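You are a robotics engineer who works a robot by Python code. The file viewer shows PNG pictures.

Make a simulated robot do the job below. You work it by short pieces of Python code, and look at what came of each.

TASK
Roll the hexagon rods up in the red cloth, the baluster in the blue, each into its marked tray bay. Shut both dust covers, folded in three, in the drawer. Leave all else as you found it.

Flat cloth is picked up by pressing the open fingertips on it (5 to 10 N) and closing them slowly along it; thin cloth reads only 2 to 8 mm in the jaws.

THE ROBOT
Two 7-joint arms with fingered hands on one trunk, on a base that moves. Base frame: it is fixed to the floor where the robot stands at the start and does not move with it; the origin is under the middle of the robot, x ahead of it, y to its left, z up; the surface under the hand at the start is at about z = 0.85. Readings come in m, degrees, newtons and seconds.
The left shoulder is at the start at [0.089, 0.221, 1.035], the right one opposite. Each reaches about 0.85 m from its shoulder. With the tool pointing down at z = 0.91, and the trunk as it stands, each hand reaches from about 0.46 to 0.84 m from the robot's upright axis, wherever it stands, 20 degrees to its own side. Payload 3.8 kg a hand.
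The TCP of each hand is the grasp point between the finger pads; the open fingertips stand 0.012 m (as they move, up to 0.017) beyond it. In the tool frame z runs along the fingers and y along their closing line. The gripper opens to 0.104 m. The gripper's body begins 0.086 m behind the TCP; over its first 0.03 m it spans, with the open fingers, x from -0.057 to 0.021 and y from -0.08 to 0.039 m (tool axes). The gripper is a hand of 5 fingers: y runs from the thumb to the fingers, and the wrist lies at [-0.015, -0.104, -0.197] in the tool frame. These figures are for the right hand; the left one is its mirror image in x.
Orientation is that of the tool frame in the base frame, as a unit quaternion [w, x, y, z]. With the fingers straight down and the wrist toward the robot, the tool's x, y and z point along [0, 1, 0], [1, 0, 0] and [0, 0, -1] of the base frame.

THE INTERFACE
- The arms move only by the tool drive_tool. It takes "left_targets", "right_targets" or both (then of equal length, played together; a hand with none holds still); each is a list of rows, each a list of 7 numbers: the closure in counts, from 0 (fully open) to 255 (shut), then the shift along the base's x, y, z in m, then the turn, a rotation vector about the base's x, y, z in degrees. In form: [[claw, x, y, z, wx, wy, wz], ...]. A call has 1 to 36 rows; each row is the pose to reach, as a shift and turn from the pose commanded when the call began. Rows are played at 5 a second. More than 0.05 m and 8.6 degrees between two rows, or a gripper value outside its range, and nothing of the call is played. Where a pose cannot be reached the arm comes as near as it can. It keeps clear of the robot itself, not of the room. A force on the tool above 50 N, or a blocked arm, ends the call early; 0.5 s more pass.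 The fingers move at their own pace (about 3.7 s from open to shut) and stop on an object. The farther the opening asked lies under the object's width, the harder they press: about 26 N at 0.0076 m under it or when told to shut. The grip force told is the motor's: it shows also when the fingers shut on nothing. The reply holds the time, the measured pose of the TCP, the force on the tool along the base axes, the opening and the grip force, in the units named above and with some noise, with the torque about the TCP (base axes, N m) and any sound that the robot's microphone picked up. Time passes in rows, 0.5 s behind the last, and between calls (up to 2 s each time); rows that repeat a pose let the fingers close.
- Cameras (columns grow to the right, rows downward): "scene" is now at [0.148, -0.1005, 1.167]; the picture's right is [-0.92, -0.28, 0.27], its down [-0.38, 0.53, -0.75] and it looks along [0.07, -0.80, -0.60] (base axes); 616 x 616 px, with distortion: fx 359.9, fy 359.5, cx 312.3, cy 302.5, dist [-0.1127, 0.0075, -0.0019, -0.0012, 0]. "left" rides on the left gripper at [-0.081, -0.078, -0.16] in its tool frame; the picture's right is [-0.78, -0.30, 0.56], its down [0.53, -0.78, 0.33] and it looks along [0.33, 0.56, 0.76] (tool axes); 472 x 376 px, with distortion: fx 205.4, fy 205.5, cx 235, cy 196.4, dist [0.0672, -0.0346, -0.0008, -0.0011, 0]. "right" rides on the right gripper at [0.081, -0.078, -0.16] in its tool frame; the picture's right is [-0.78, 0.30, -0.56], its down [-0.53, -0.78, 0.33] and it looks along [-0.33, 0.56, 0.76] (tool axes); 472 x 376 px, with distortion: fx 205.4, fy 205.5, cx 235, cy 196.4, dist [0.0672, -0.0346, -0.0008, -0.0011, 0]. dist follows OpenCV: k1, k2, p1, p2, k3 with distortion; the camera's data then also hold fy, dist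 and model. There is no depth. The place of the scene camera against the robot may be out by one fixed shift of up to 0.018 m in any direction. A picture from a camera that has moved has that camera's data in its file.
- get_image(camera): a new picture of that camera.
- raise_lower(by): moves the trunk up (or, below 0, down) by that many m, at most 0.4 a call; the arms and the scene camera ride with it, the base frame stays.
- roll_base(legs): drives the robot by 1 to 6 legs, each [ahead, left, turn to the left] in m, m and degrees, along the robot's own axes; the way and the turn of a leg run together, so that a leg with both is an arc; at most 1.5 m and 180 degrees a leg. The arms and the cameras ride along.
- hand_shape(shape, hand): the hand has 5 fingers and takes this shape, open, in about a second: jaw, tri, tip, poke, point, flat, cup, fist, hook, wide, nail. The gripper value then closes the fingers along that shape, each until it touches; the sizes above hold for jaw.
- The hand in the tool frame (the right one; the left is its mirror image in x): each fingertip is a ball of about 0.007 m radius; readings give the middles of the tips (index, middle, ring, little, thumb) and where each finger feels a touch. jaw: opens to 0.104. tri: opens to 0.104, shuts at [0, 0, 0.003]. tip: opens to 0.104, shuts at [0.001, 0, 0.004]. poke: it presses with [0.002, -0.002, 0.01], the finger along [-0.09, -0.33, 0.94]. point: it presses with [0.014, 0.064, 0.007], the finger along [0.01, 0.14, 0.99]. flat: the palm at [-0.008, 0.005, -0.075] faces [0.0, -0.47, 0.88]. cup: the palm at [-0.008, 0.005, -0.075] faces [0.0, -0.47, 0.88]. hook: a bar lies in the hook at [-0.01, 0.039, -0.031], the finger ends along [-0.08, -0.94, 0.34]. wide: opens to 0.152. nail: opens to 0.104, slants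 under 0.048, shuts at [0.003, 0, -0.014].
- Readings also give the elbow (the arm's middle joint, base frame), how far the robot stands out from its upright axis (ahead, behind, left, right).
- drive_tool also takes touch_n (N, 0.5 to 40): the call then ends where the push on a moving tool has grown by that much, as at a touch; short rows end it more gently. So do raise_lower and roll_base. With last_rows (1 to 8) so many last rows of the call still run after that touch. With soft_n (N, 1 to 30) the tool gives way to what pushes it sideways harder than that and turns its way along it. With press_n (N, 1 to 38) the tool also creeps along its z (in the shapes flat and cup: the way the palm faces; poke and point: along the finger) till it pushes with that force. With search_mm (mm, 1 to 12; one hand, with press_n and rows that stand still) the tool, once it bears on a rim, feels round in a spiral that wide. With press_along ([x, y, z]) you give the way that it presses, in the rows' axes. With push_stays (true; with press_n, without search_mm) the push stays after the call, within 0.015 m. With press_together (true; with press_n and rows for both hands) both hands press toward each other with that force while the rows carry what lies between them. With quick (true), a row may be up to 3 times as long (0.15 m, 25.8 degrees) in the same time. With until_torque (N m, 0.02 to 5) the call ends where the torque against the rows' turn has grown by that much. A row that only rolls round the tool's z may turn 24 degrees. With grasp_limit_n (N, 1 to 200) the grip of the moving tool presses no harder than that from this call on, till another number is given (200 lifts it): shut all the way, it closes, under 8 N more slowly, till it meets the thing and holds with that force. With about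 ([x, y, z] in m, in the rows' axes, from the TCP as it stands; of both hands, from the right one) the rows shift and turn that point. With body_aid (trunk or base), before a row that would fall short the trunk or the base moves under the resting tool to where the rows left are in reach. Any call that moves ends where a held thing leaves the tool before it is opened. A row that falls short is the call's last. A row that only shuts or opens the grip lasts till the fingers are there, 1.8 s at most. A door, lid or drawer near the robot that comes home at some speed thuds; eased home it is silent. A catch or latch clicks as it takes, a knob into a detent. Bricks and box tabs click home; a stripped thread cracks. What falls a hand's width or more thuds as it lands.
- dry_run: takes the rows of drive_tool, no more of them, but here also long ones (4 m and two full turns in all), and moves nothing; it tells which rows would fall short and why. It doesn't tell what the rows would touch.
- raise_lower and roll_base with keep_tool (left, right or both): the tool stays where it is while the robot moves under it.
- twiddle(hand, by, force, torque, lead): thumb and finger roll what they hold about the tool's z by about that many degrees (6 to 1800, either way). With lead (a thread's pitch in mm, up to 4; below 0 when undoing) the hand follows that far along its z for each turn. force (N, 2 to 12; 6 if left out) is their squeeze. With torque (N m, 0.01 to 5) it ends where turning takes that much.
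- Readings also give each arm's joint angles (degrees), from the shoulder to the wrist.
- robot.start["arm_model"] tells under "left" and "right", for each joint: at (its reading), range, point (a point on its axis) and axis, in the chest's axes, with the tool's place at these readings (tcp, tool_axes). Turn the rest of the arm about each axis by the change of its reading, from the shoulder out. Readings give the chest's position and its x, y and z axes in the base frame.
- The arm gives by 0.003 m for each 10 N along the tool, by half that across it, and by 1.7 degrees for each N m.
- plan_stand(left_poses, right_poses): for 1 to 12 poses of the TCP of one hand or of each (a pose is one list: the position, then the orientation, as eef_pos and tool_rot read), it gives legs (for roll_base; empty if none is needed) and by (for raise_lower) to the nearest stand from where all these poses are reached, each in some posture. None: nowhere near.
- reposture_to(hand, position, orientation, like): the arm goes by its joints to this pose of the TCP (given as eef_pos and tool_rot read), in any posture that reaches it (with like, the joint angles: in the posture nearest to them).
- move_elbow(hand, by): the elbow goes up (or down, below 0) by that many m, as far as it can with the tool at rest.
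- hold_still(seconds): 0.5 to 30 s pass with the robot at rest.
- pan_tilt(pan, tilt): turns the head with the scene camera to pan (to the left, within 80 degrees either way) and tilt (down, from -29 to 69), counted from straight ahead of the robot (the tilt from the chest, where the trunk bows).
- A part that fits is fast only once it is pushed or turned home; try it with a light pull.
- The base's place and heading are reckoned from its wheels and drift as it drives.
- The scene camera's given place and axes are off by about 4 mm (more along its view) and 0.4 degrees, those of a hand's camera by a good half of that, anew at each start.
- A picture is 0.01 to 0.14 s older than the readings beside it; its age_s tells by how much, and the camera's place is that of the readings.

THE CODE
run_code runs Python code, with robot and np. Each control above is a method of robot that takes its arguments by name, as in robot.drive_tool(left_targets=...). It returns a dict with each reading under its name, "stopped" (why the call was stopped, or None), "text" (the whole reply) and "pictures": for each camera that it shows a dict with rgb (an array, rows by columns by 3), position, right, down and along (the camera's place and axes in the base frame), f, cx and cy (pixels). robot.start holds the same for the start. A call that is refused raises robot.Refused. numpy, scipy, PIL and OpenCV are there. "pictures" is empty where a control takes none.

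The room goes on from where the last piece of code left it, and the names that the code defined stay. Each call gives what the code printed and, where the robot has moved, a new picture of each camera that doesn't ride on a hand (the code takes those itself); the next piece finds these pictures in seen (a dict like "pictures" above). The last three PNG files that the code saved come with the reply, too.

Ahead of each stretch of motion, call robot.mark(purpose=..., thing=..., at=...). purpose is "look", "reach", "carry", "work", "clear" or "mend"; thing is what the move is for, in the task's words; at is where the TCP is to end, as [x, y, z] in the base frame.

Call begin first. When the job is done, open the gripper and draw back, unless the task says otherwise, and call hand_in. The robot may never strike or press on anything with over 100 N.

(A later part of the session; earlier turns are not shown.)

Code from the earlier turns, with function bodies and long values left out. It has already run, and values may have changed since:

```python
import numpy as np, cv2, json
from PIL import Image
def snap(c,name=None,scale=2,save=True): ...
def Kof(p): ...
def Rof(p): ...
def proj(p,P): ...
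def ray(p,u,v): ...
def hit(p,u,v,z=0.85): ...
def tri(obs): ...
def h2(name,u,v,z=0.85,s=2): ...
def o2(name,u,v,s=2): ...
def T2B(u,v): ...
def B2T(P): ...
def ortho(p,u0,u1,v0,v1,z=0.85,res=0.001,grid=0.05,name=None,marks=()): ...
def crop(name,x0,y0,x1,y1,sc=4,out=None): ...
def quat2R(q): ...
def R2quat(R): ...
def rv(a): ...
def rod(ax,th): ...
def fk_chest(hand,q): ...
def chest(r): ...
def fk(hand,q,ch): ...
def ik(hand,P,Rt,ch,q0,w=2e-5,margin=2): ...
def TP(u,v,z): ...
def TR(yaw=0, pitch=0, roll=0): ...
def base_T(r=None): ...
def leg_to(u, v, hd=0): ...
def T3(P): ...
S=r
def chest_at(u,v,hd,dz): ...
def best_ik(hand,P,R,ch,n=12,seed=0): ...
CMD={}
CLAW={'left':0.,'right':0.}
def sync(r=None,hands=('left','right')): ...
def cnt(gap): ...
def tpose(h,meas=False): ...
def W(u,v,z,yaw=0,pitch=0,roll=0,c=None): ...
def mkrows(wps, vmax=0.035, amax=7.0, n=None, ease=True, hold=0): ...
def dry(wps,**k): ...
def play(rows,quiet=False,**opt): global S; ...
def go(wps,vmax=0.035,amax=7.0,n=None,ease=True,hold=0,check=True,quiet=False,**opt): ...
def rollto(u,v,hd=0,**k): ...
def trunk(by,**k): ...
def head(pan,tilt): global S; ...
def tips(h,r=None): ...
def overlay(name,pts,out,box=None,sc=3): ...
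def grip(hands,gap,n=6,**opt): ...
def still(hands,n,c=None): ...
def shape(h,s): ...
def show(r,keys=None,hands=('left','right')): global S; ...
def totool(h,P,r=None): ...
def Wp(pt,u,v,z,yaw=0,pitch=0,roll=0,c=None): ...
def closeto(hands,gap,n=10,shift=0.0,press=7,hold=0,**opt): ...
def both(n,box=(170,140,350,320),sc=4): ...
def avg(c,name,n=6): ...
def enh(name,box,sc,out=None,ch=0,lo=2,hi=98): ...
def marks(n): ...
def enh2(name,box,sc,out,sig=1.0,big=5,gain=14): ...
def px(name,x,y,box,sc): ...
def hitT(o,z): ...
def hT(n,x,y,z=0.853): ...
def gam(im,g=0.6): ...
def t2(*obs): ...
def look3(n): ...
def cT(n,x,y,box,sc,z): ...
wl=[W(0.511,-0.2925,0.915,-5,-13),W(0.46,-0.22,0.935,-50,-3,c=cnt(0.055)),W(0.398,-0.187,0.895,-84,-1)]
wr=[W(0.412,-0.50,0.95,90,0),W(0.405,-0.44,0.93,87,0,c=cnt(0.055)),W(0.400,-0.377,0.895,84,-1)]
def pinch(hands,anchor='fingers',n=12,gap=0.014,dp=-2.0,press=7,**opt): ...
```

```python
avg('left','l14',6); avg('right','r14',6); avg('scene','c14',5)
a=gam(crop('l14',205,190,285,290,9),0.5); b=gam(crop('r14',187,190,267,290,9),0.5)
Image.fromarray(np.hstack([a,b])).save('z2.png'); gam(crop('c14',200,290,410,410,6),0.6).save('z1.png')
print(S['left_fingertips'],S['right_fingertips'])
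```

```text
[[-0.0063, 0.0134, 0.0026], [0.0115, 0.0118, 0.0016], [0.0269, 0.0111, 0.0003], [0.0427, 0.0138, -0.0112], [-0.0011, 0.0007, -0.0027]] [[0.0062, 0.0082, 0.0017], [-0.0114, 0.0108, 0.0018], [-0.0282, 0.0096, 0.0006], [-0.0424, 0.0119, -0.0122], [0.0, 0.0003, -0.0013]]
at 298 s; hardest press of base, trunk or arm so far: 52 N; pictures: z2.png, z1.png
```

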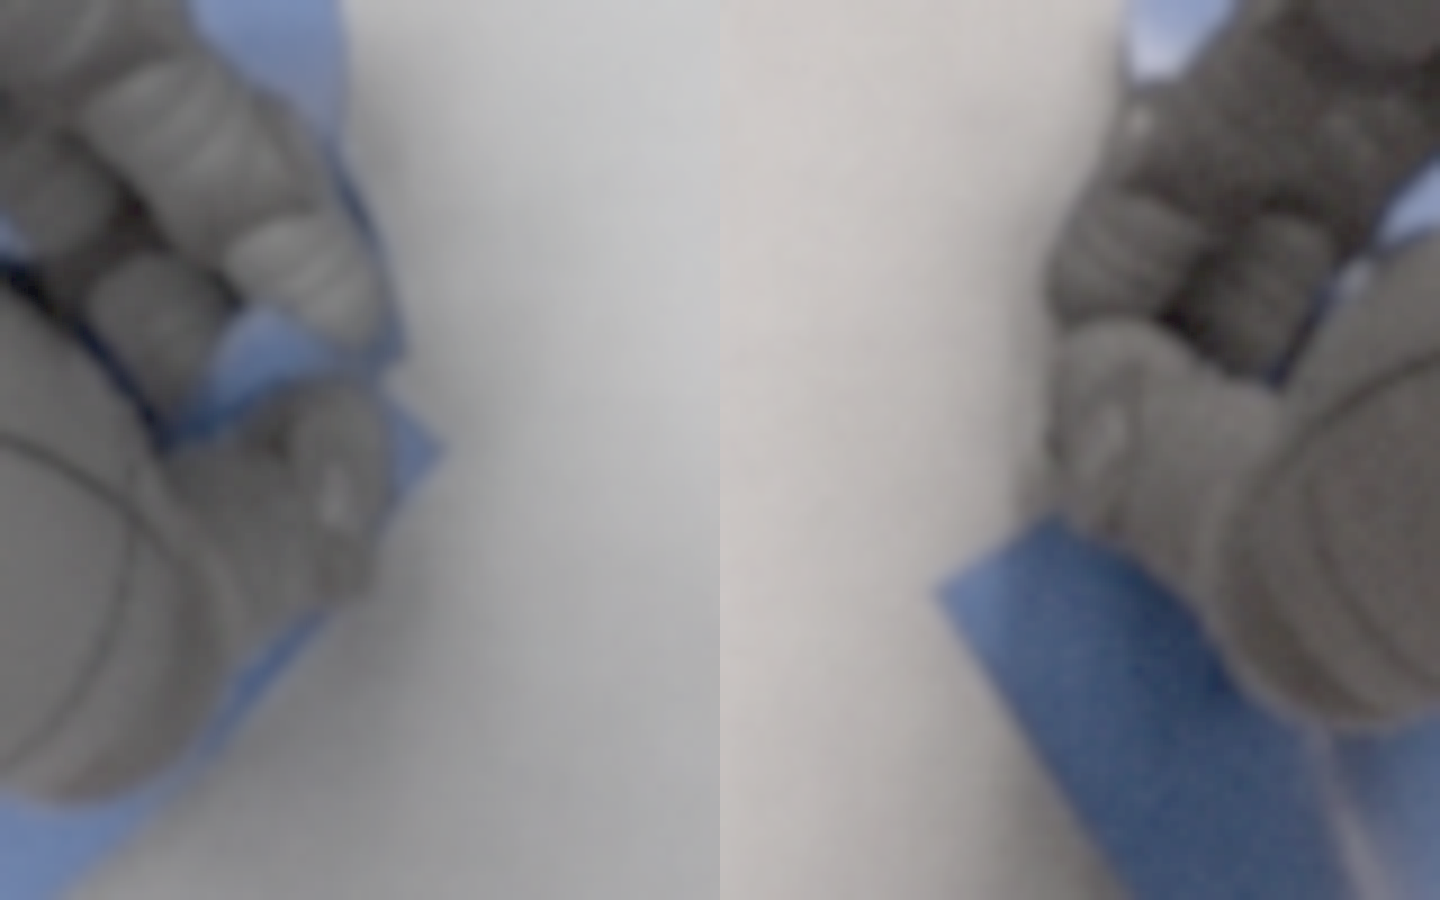

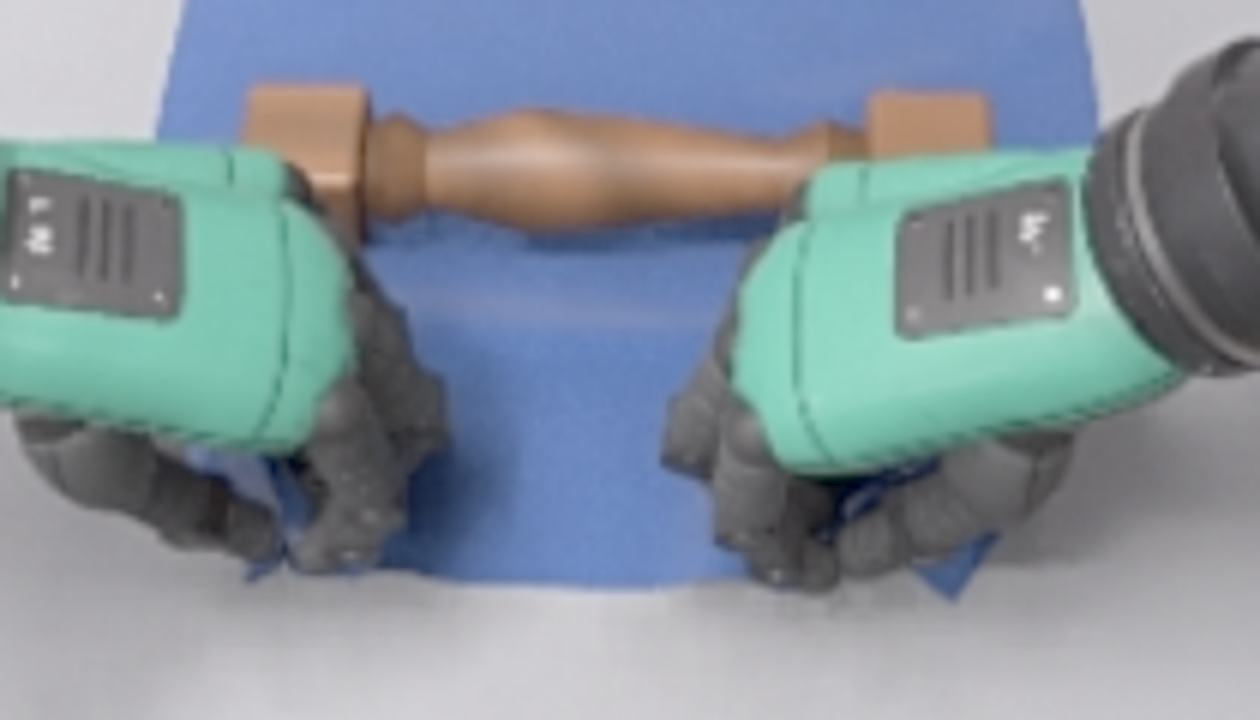

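```python
r=play(still('left',4,255),press_n=5,grasp_limit_n=16)
robot.mark(purpose='mend',thing='blue cloth',at=TP(0.405,-0.365,0.865).tolist())
r=go({'right':[W(0.399,-0.350,0.876,84,-2,c=cnt(0.02)),W(0.402,-0.365,0.893,84,-1,c=cnt(0.055))]},n=7)
marks('15'); avg('scene','c15',3); gam(crop('c15',200,290,410,410,6),0.6).save('z1.png')
```

```text
t 298.9 stopped: None
  left T [ 0.402  -0.2023  0.8631] ypr [-83.7  -3.    0.3] F [-0.2, -0.2, 5.1] Tq [-0.05, -0.02, 0.04] gap 0.0067 gf 16.2 q [ 15  45 -36 114  72 -65 -47] elb [0.15 0.12 1.05]
  > left_mean force: [0.15, -0.29, 5.52]
t 300.8 stopped: None
  right T [ 0.4028 -0.3651  0.8897] ypr [84.  -1.   0.4] F [0.2, 0.5, 0.2] Tq [-0.09, 0.02, 0.0] gap 0.0524 gf 0.0 q [ 22  42 -41 116  68 -69 -38] elb [ 0.17 -0.7   1.05]
at 301 s; hardest press of base, trunk or arm so far: 52 N; pictures: scene, m15.png, z1.png
```

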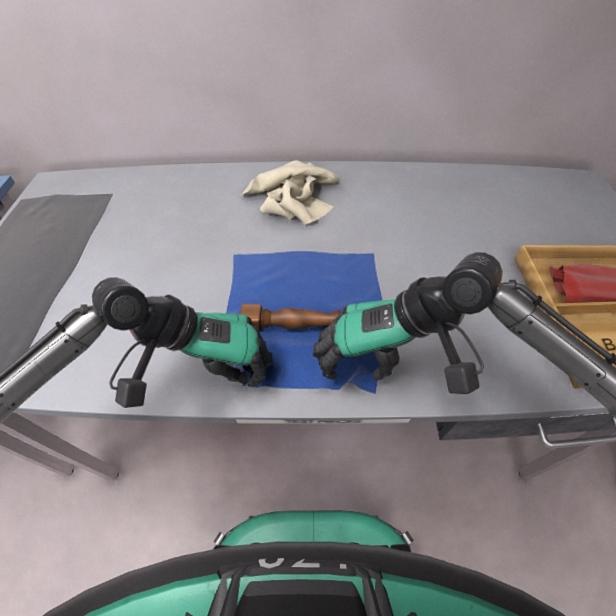

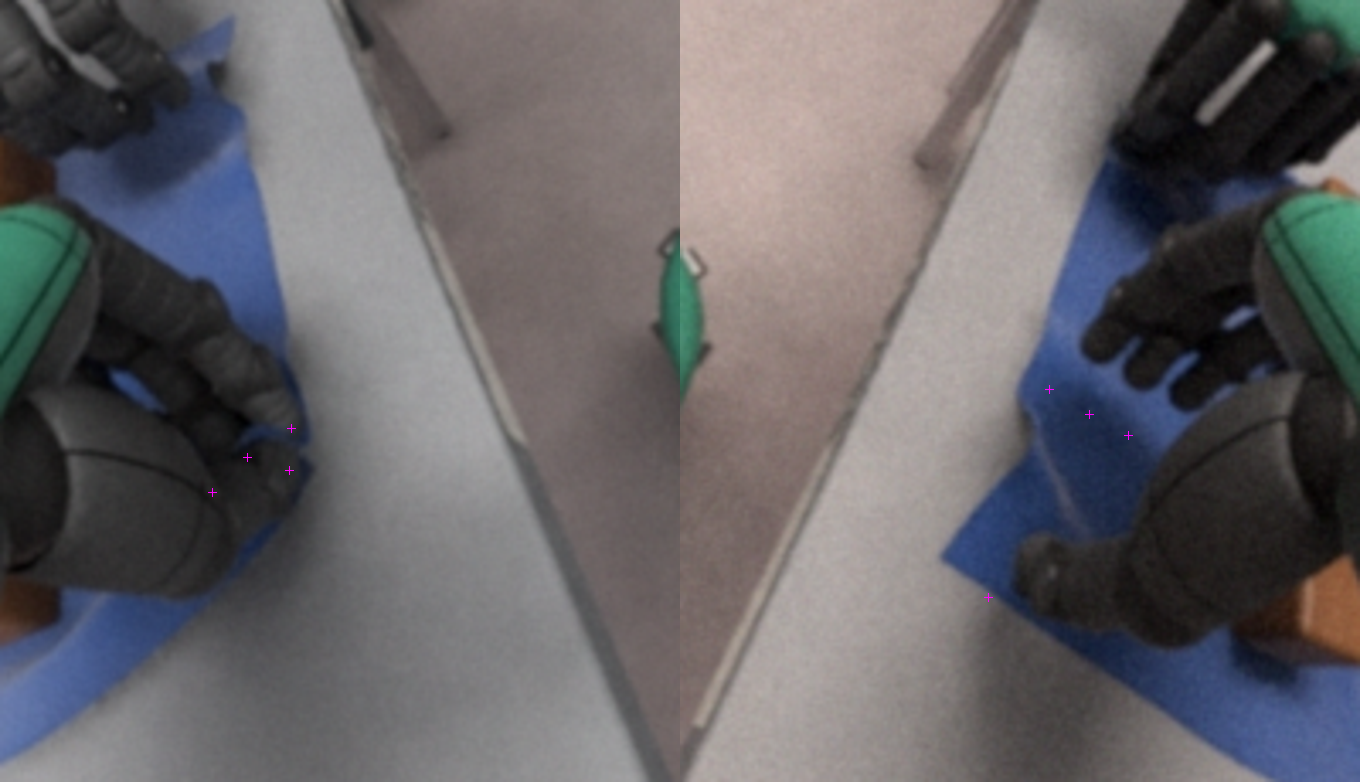

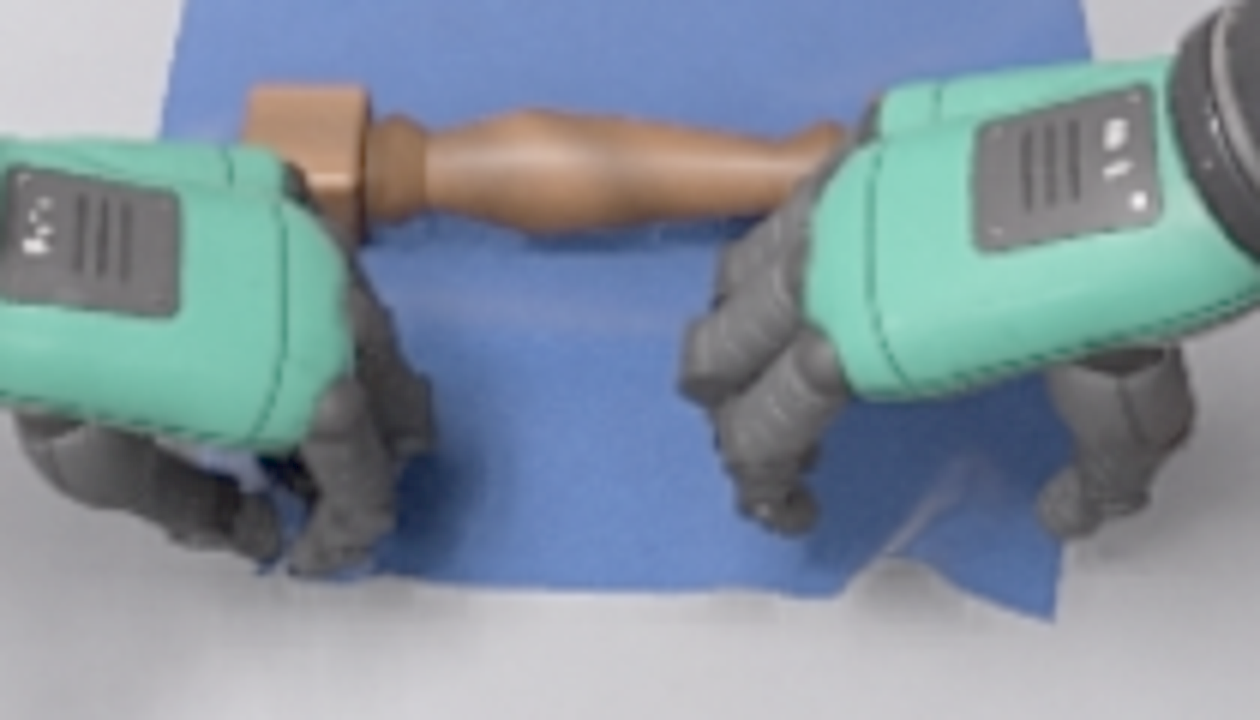

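```python
print('R',[cT('r15',x-680,y,(112,100),3.4,0.854) for x,y in [(942,557),(1020,395),(1045,330),(1030,620),(1100,670)]], [T3(t) for t in tips('right')[[0,4]]])
```

```text
R [array([ 0.3833, -0.3929,  0.854 ]), array([ 0.3914, -0.3374,  0.854 ]), array([ 0.3932, -0.3105,  0.854 ]), array([ 0.4149, -0.4008,  0.854 ]), array([ 0.4418, -0.4075,  0.854 ])] [array([ 0.4002, -0.331 ,  0.8861]), array([ 0.3996, -0.3988,  0.8862])]
at 301 s; hardest press of base, trunk or arm so far: 52 N; pictures: none, as the robot has not moved
```

```python
r=go({'right':[W(0.412,-0.353,0.868,85,-1,c=cnt(0.055))]},vmax=0.01,quiet=True)
r=play(still('right',4),press_n=7)
r=pinch(['right'],'fingers',n=12)
avg('right','r16',5); avg('scene','c16',3)
gam(crop('r16',167,170,297,300,7),0.5).save('z2.png'); gam(crop('c16',200,290,410,410,6),0.6).save('z1.png')
```

```text
t 303.0 stopped: None
  right T [ 0.4129 -0.3528  0.8634] ypr [84.7 -0.7 -0.1] F [-0.1, 0.9, 6.8] Tq [-0.35, 0.09, -0.01] gap 0.0535 gf 0.1 q [ 23  39 -44 111  66 -67 -41] elb [ 0.18 -0.69  1.04]
  > right_mean force: [-0.17, 0.66, 5.64]
t 306.3 stopped: stopped in row 12 (right hand): the held thing left the tool; the commanded pose is now the measured one
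  right T [ 0.4141 -0.3331  0.8629] ypr [84.7 -3.   0.4] F [0.3, 1.7, 5.1] Tq [-0.12, 0.04, -0.02] gap 0.0137 gf 0.0 q [ 23  36 -44 110  66 -66 -41] elb [ 0.18 -0.68  1.03]
at 307 s; hardest press of base, trunk or arm so far: 52 N; pictures: scene, z2.png, z1.png
```

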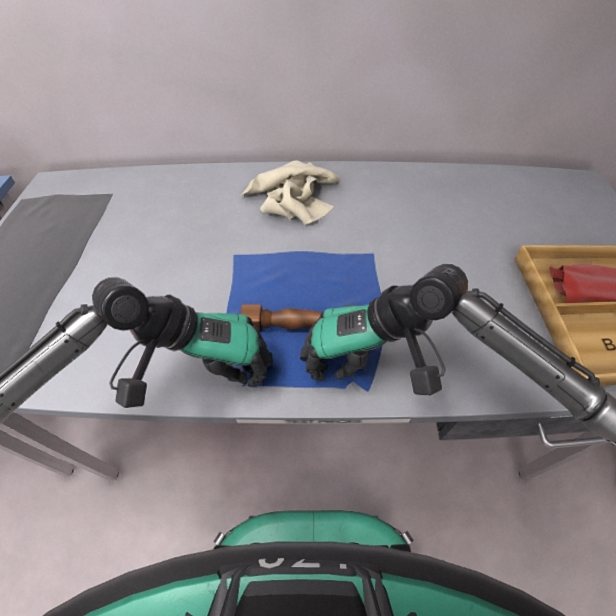

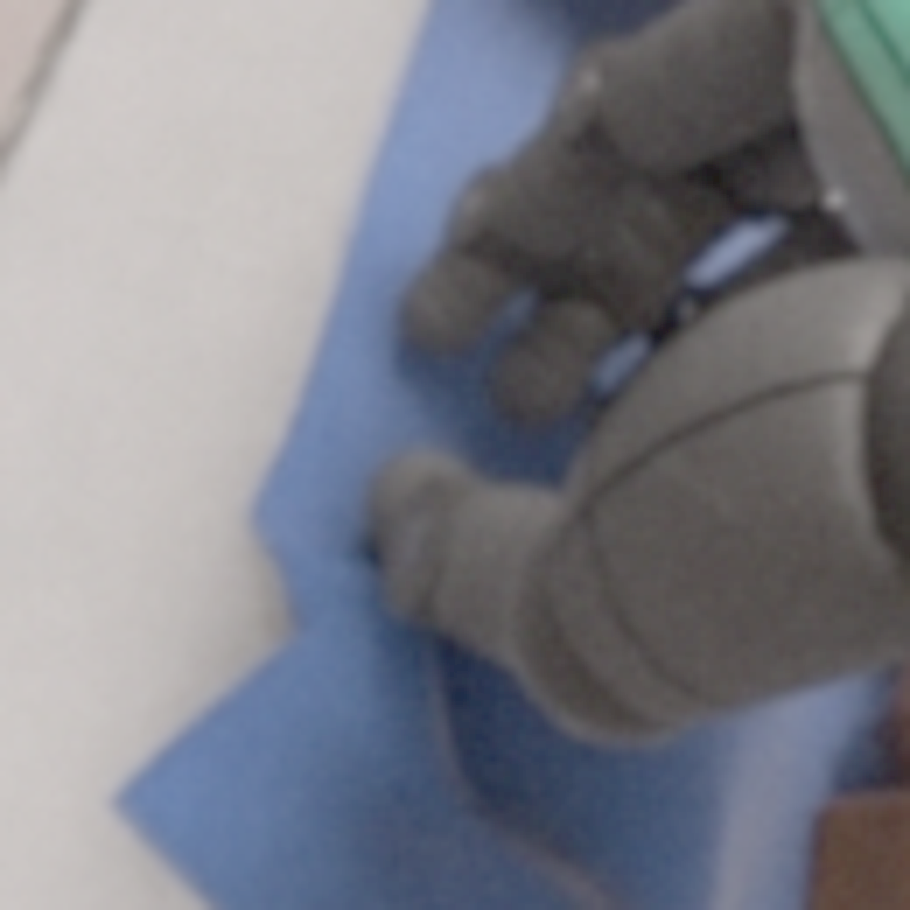

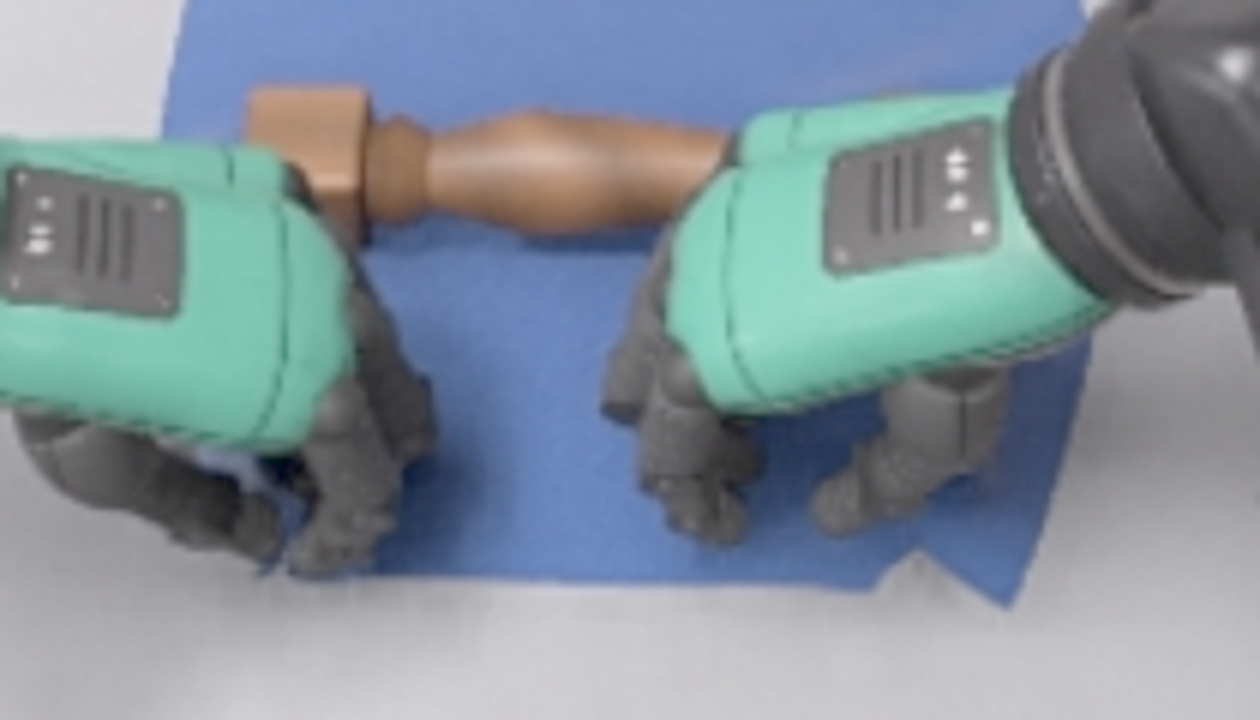

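```python
r=go({'right':[W(0.408,-0.368,0.8645,85,-1.5,c=cnt(0.055))]},n=9,ease=False,press_n=3)
avg('right','r17',5); avg('scene','c17',3)
gam(crop('r17',147,170,297,320,6),0.5).save('z2.png'); gam(crop('c17',200,290,410,410,6),0.6).save('z1.png')
```

```text
t 309.1 stopped: None
  right T [ 0.408  -0.3684  0.8642] ypr [84.7 -1.3  0.1] F [0.5, 1.5, 4.1] Tq [-0.2, 0.13, 0.03] gap 0.0571 gf 0.2 q [ 21  42 -42 112  69 -67 -43] elb [ 0.17 -0.7   1.05]
at 309 s; hardest press of base, trunk or arm so far: 52 N; pictures: scene, z2.png, z1.png
```

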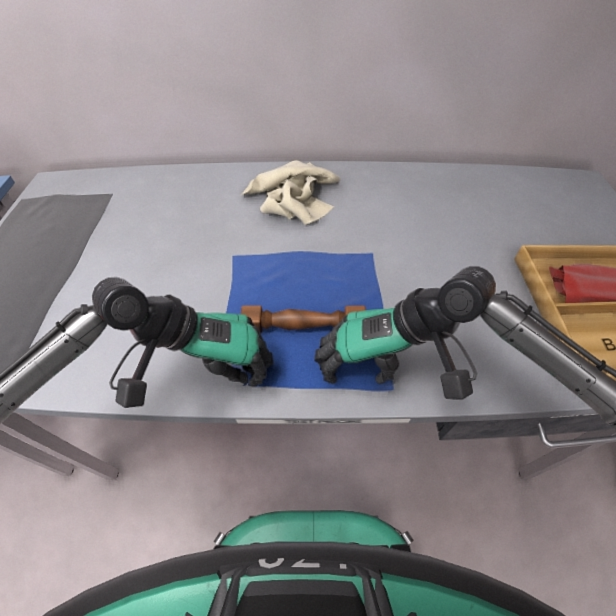

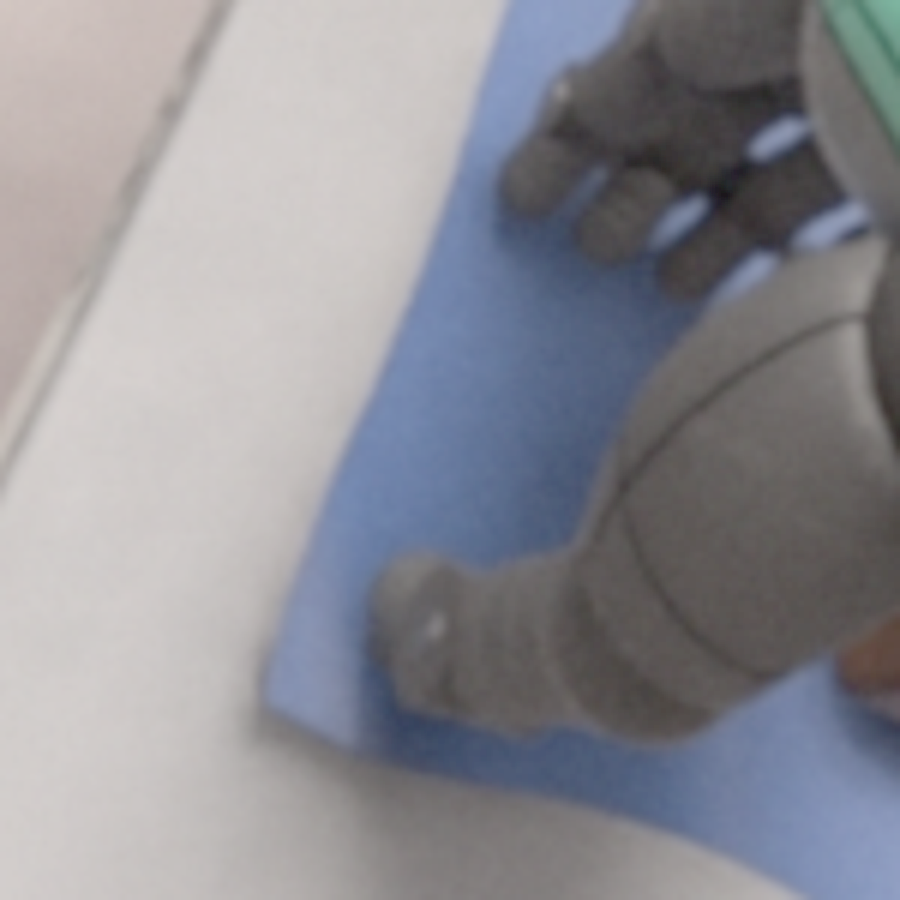

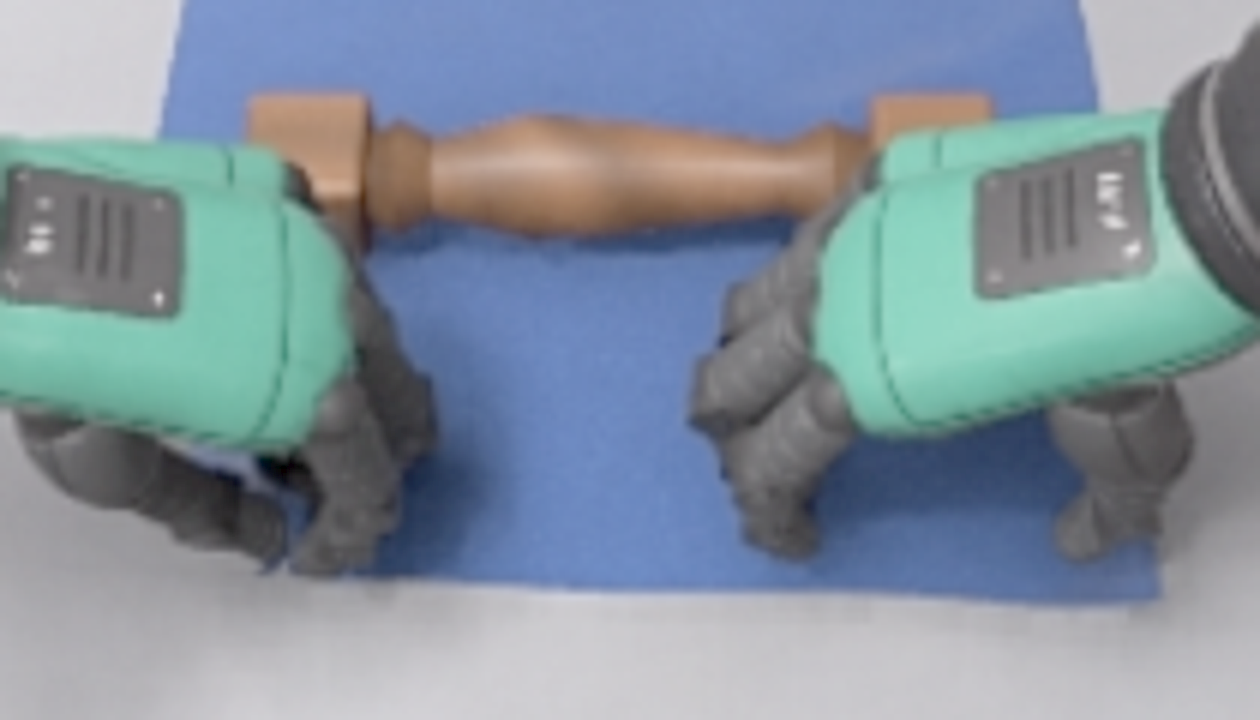

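```python
n=13; f=np.arange(1,n+1)/n
R=CMD['right'][1]; y=R[:,1].copy(); y[2]=0; y/=np.linalg.norm(y); ax=np.cross([0,0,1],y)
g0=S['right_finger_gap']; sh=-(g0-0.014)/2+0.002
rr=np.column_stack([CLAW['right']+(cnt(0.014)-CLAW['right'])*f,np.outer(f,y*sh),np.outer(f,ax*-1.2)])
dl=TP(0.010,-0.040,0)-TP(0,0,0)
fl=np.clip(f*1.25,0,1)
rl=np.column_stack([np.full(n,255),np.outer(fl,dl),np.zeros((n,3))])
r=play({'left':rl,'right':rr},press_n=6)
avg('right','r18',5); avg('scene','c18',3)
gam(crop('r18',147,170,297,320,6),0.5).save('z2.png'); gam(crop('c18',200,290,410,410,6),0.6).save('z1.png')
```

```text
t 312.2 stopped: None
  left T [ 0.412  -0.2421  0.8632] ypr [-83.7  -2.9   0.3] F [-0.3, 1.3, 5.3] Tq [-0.02, -0.02, 0.02] gap 0.0059 gf 16.2 q [ 20  38 -40 112  67 -67 -43] elb [0.17 0.09 1.03]
  right T [ 0.407  -0.3867  0.8614] ypr [85.2 -2.8 -0.1] F [0.8, 1.5, 7.0] Tq [0.06, 0.03, 0.01] gap 0.0143 gf 6.2 q [ 19  45 -40 112  73 -65 -48] elb [ 0.16 -0.71  1.05]
  > left_touch: [[-0.0099, 0.0105, 0.0113], -, -, -, -]
at 312 s; hardest press of base, trunk or arm so far: 52 N; pictures: scene, z2.png, z1.png
```

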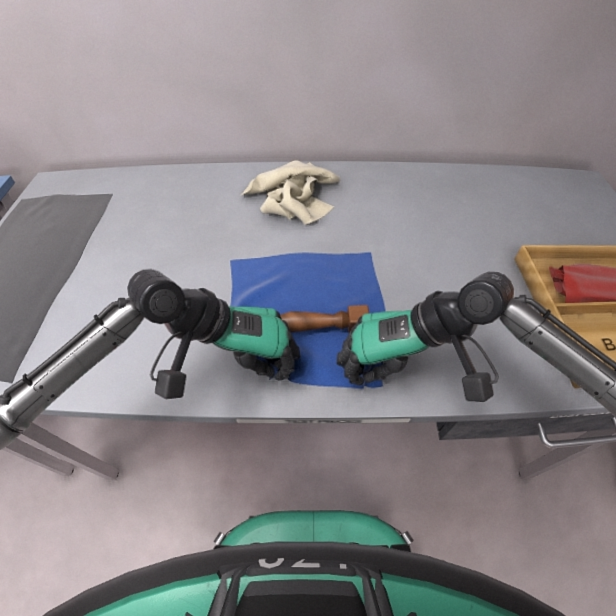

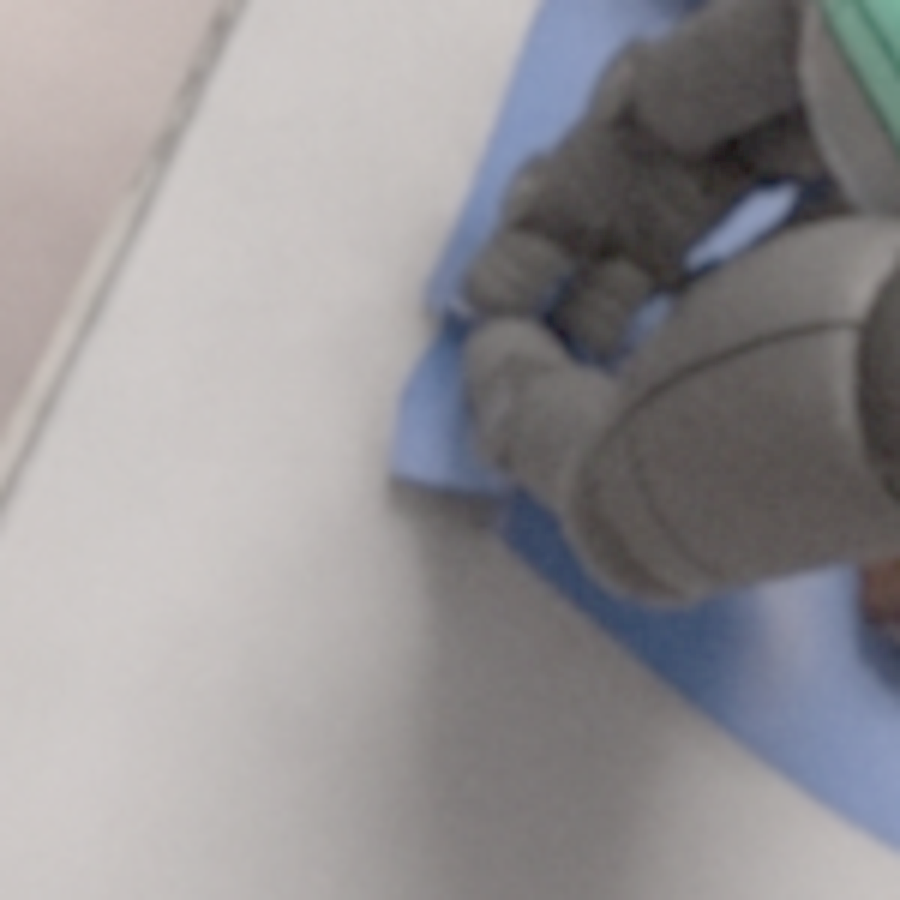

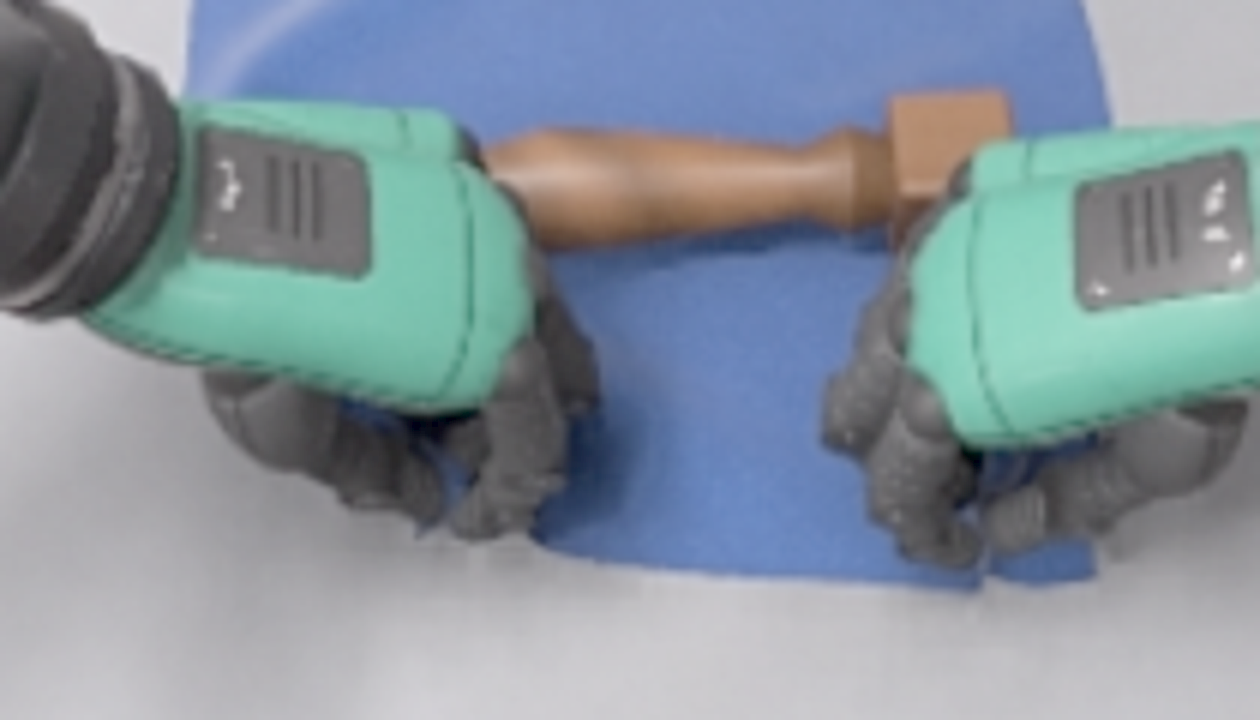

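```python
r=play(still('right',4,255),press_n=5,grasp_limit_n=16)
robot.mark(purpose='work',thing='blue cloth',at=TP(0.54,-0.285,0.905).tolist())
wl=[W(0.415,-0.235,0.885,-84,-3),W(0.435,-0.218,0.918,-86,-3),W(0.468,-0.214,0.938,-87,-3)]
wr=[W(0.413,-0.380,0.885,85,-3),W(0.437,-0.362,0.918,86,-3),W(0.473,-0.358,0.938,87,-3)]
r=go({'left':wl,'right':wr},vmax=0.012)
avg('scene','c19',3); gam(crop('c19',190,240,420,410,5),0.7).save('z1.png'); both('19',(130,60,380,330),3.4)
```

```text
t 313.6 stopped: None
  right T [ 0.4072 -0.3875  0.8624] ypr [85.2 -2.7 -0.2] F [1.6, 0.5, 6.4] Tq [0.03, 0.04, 0.0] gap 0.0078 gf 16.1 q [ 19  45 -40 112  73 -65 -47] elb [ 0.16 -0.71  1.05]
  > right_mean force: [0.77, 0.92, 6.03]
t 316.3 stopped: None
  left T [ 0.4684 -0.2137  0.9349] ypr [-87.1  -3.   -0.3] F [-0.5, 0.2, -0.7] Tq [-0.04, -0.06, 0.03] gap 0.0059 gf 16.4 q [ 32  38 -36 105  78 -78 -47] elb [0.22 0.09 1.06]
  right T [ 0.4718 -0.3581  0.9348] ypr [86.7 -2.9  0.2] F [0.2, 0.3, -0.3] Tq [-0.06, 0.03, 0.03] gap 0.0073 gf 16.0 q [ 35  35 -40 104  76 -76 -44] elb [ 0.23 -0.67  1.06]
at 316 s; hardest press of base, trunk or arm so far: 52 N; pictures: scene, z1.png, h19.png
```

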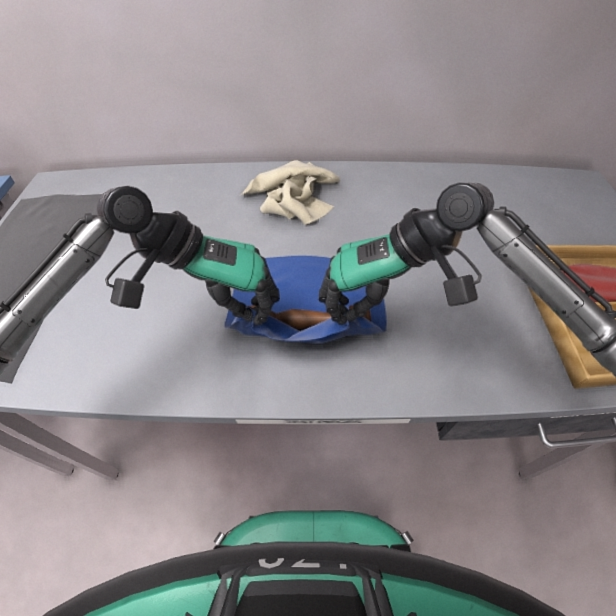

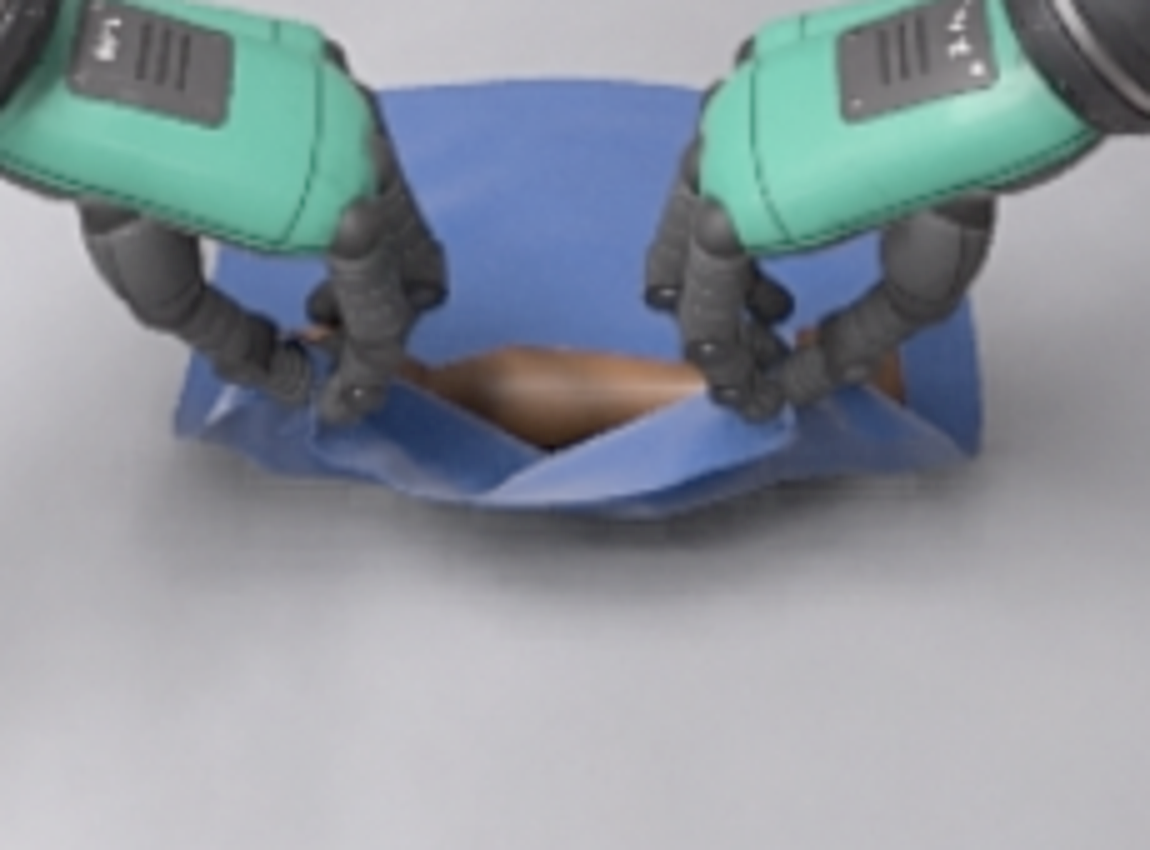

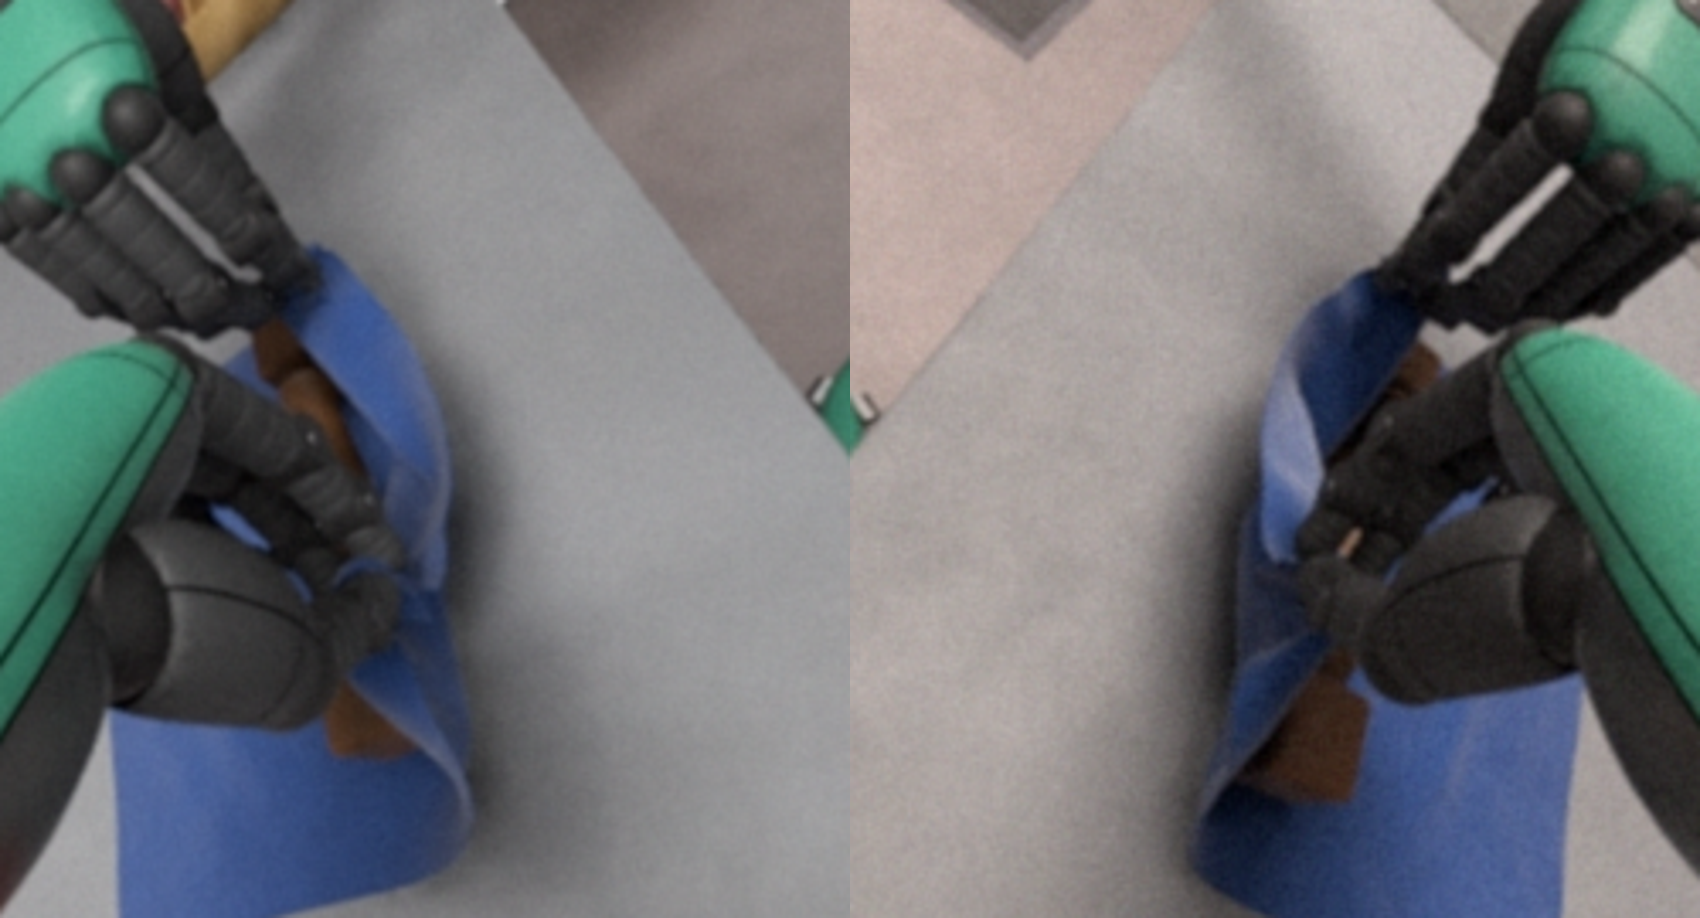

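```python
print('L block far-top-outer',cT('l19',332,757,(130,60),3.4,0.889),cT('l19',332,757,(130,60),3.4,0.856))
print('R block',cT('r19',1368-850,705,(92,60),3.4,0.889),cT('r19',1352-850,800,(92,60),3.4,0.889),cT('r19',1352-850,800,(92,60),3.4,0.856))
print('scene',cT('c19',530,347,(190,240),5,0.883),cT('c19',800,330,(190,240),5,0.889),cT('c19',550,78,(190,240),5,0.854))
gam(crop('l19',190,200,300,310,8),0.5).save('z1.png'); gam(crop('r19',172,200,282,310,8),0.5).save('z2.png')
```

```text
L block far-top-outer [ 0.5227 -0.1929  0.889 ] [ 0.5454 -0.2028  0.856 ]
R block [ 0.5226 -0.3618  0.889 ] [ 0.5236 -0.3917  0.889 ] [ 0.5462 -0.3841  0.856 ]
scene [ 0.5207 -0.2707  0.883 ] [ 0.5232 -0.3615  0.889 ] [ 0.6774 -0.2735  0.854 ]
at 316 s; hardest press of base, trunk or arm so far: 52 N; pictures: z1.png, z2.png
```

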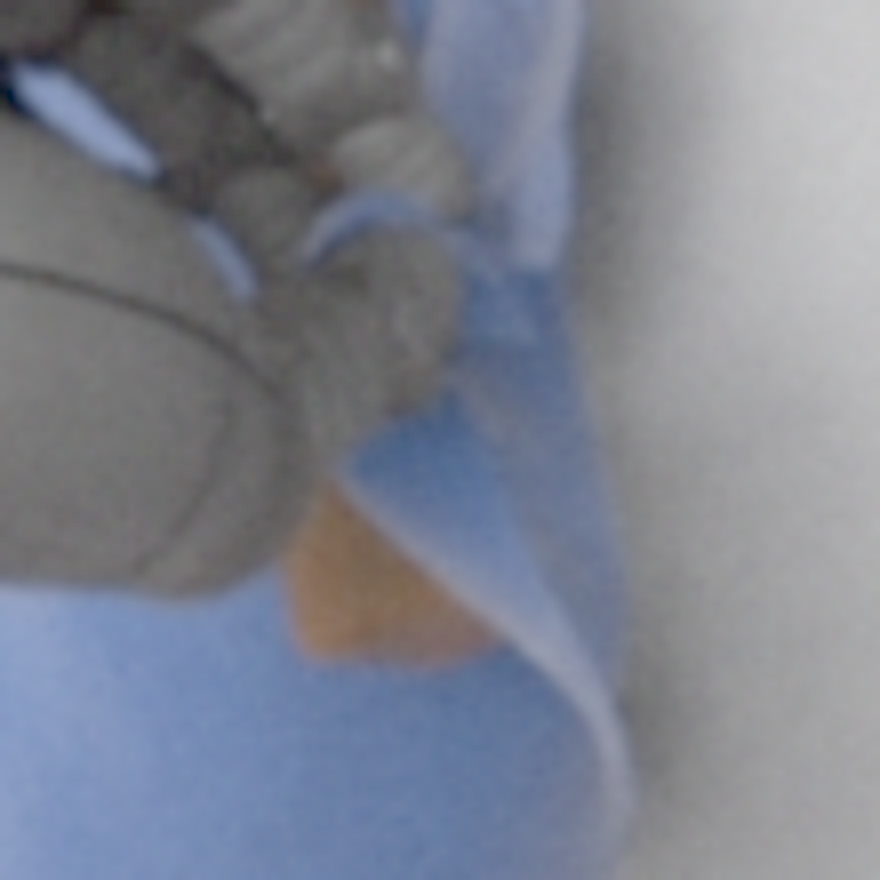

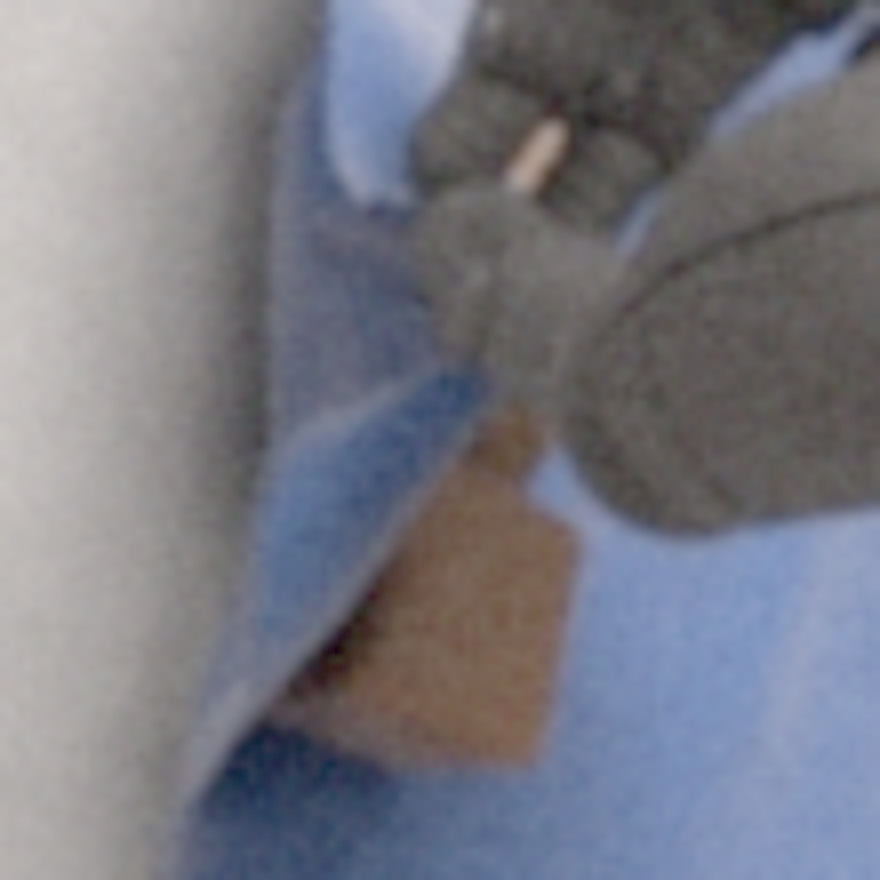

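```python
def WR(u,v,z,yaw,pitch,tilt,c=None):
    # tilt: turn about the table's v axis, >0 wrist forward
    ax=TP(0,1,0)-TP(0,0,0)
    return (TP(u,v,z),rv(ax*tilt)@TR(yaw,pitch,0),c)
wl=[WR(0.488,-0.207,0.930,-88,-3,14),WR(0.508,-0.203,0.922,-88,-3,28)]
wr=[WR(0.490,-0.364,0.930,88,-3,14),WR(0.510,-0.368,0.922,88,-3,28)]
r=go({'left':wl,'right':wr},vmax=0.01,amax=5)
avg('scene','c20',3); gam(crop('c20',190,240,420,410,5),0.7).save('z1.png'); both('20',(130,60,380,330),3.4)
```

```text
t 318.4 stopped: None
  left T [ 0.5081 -0.203   0.9196] ypr [-86.9  -2.1 -28.2] F [0.2, -0.2, -1.2] Tq [-0.05, 0.09, -0.03] gap 0.0059 gf 16.1 q [ 50  22 -40  62  89 -97 -52] elb [0.29 0.01 1.08]
  right T [ 0.5099 -0.368   0.919 ] ypr [86.6 -1.7 27.9] F [-0.1, 0.0, 0.3] Tq [-0.04, -0.02, -0.02] gap 0.0073 gf 16.2 q [ 51  20 -43  62  89 -95 -50] elb [ 0.3  -0.6   1.09]
at 318 s; hardest press of base, trunk or arm so far: 52 N; pictures: scene, z1.png, h20.png
```

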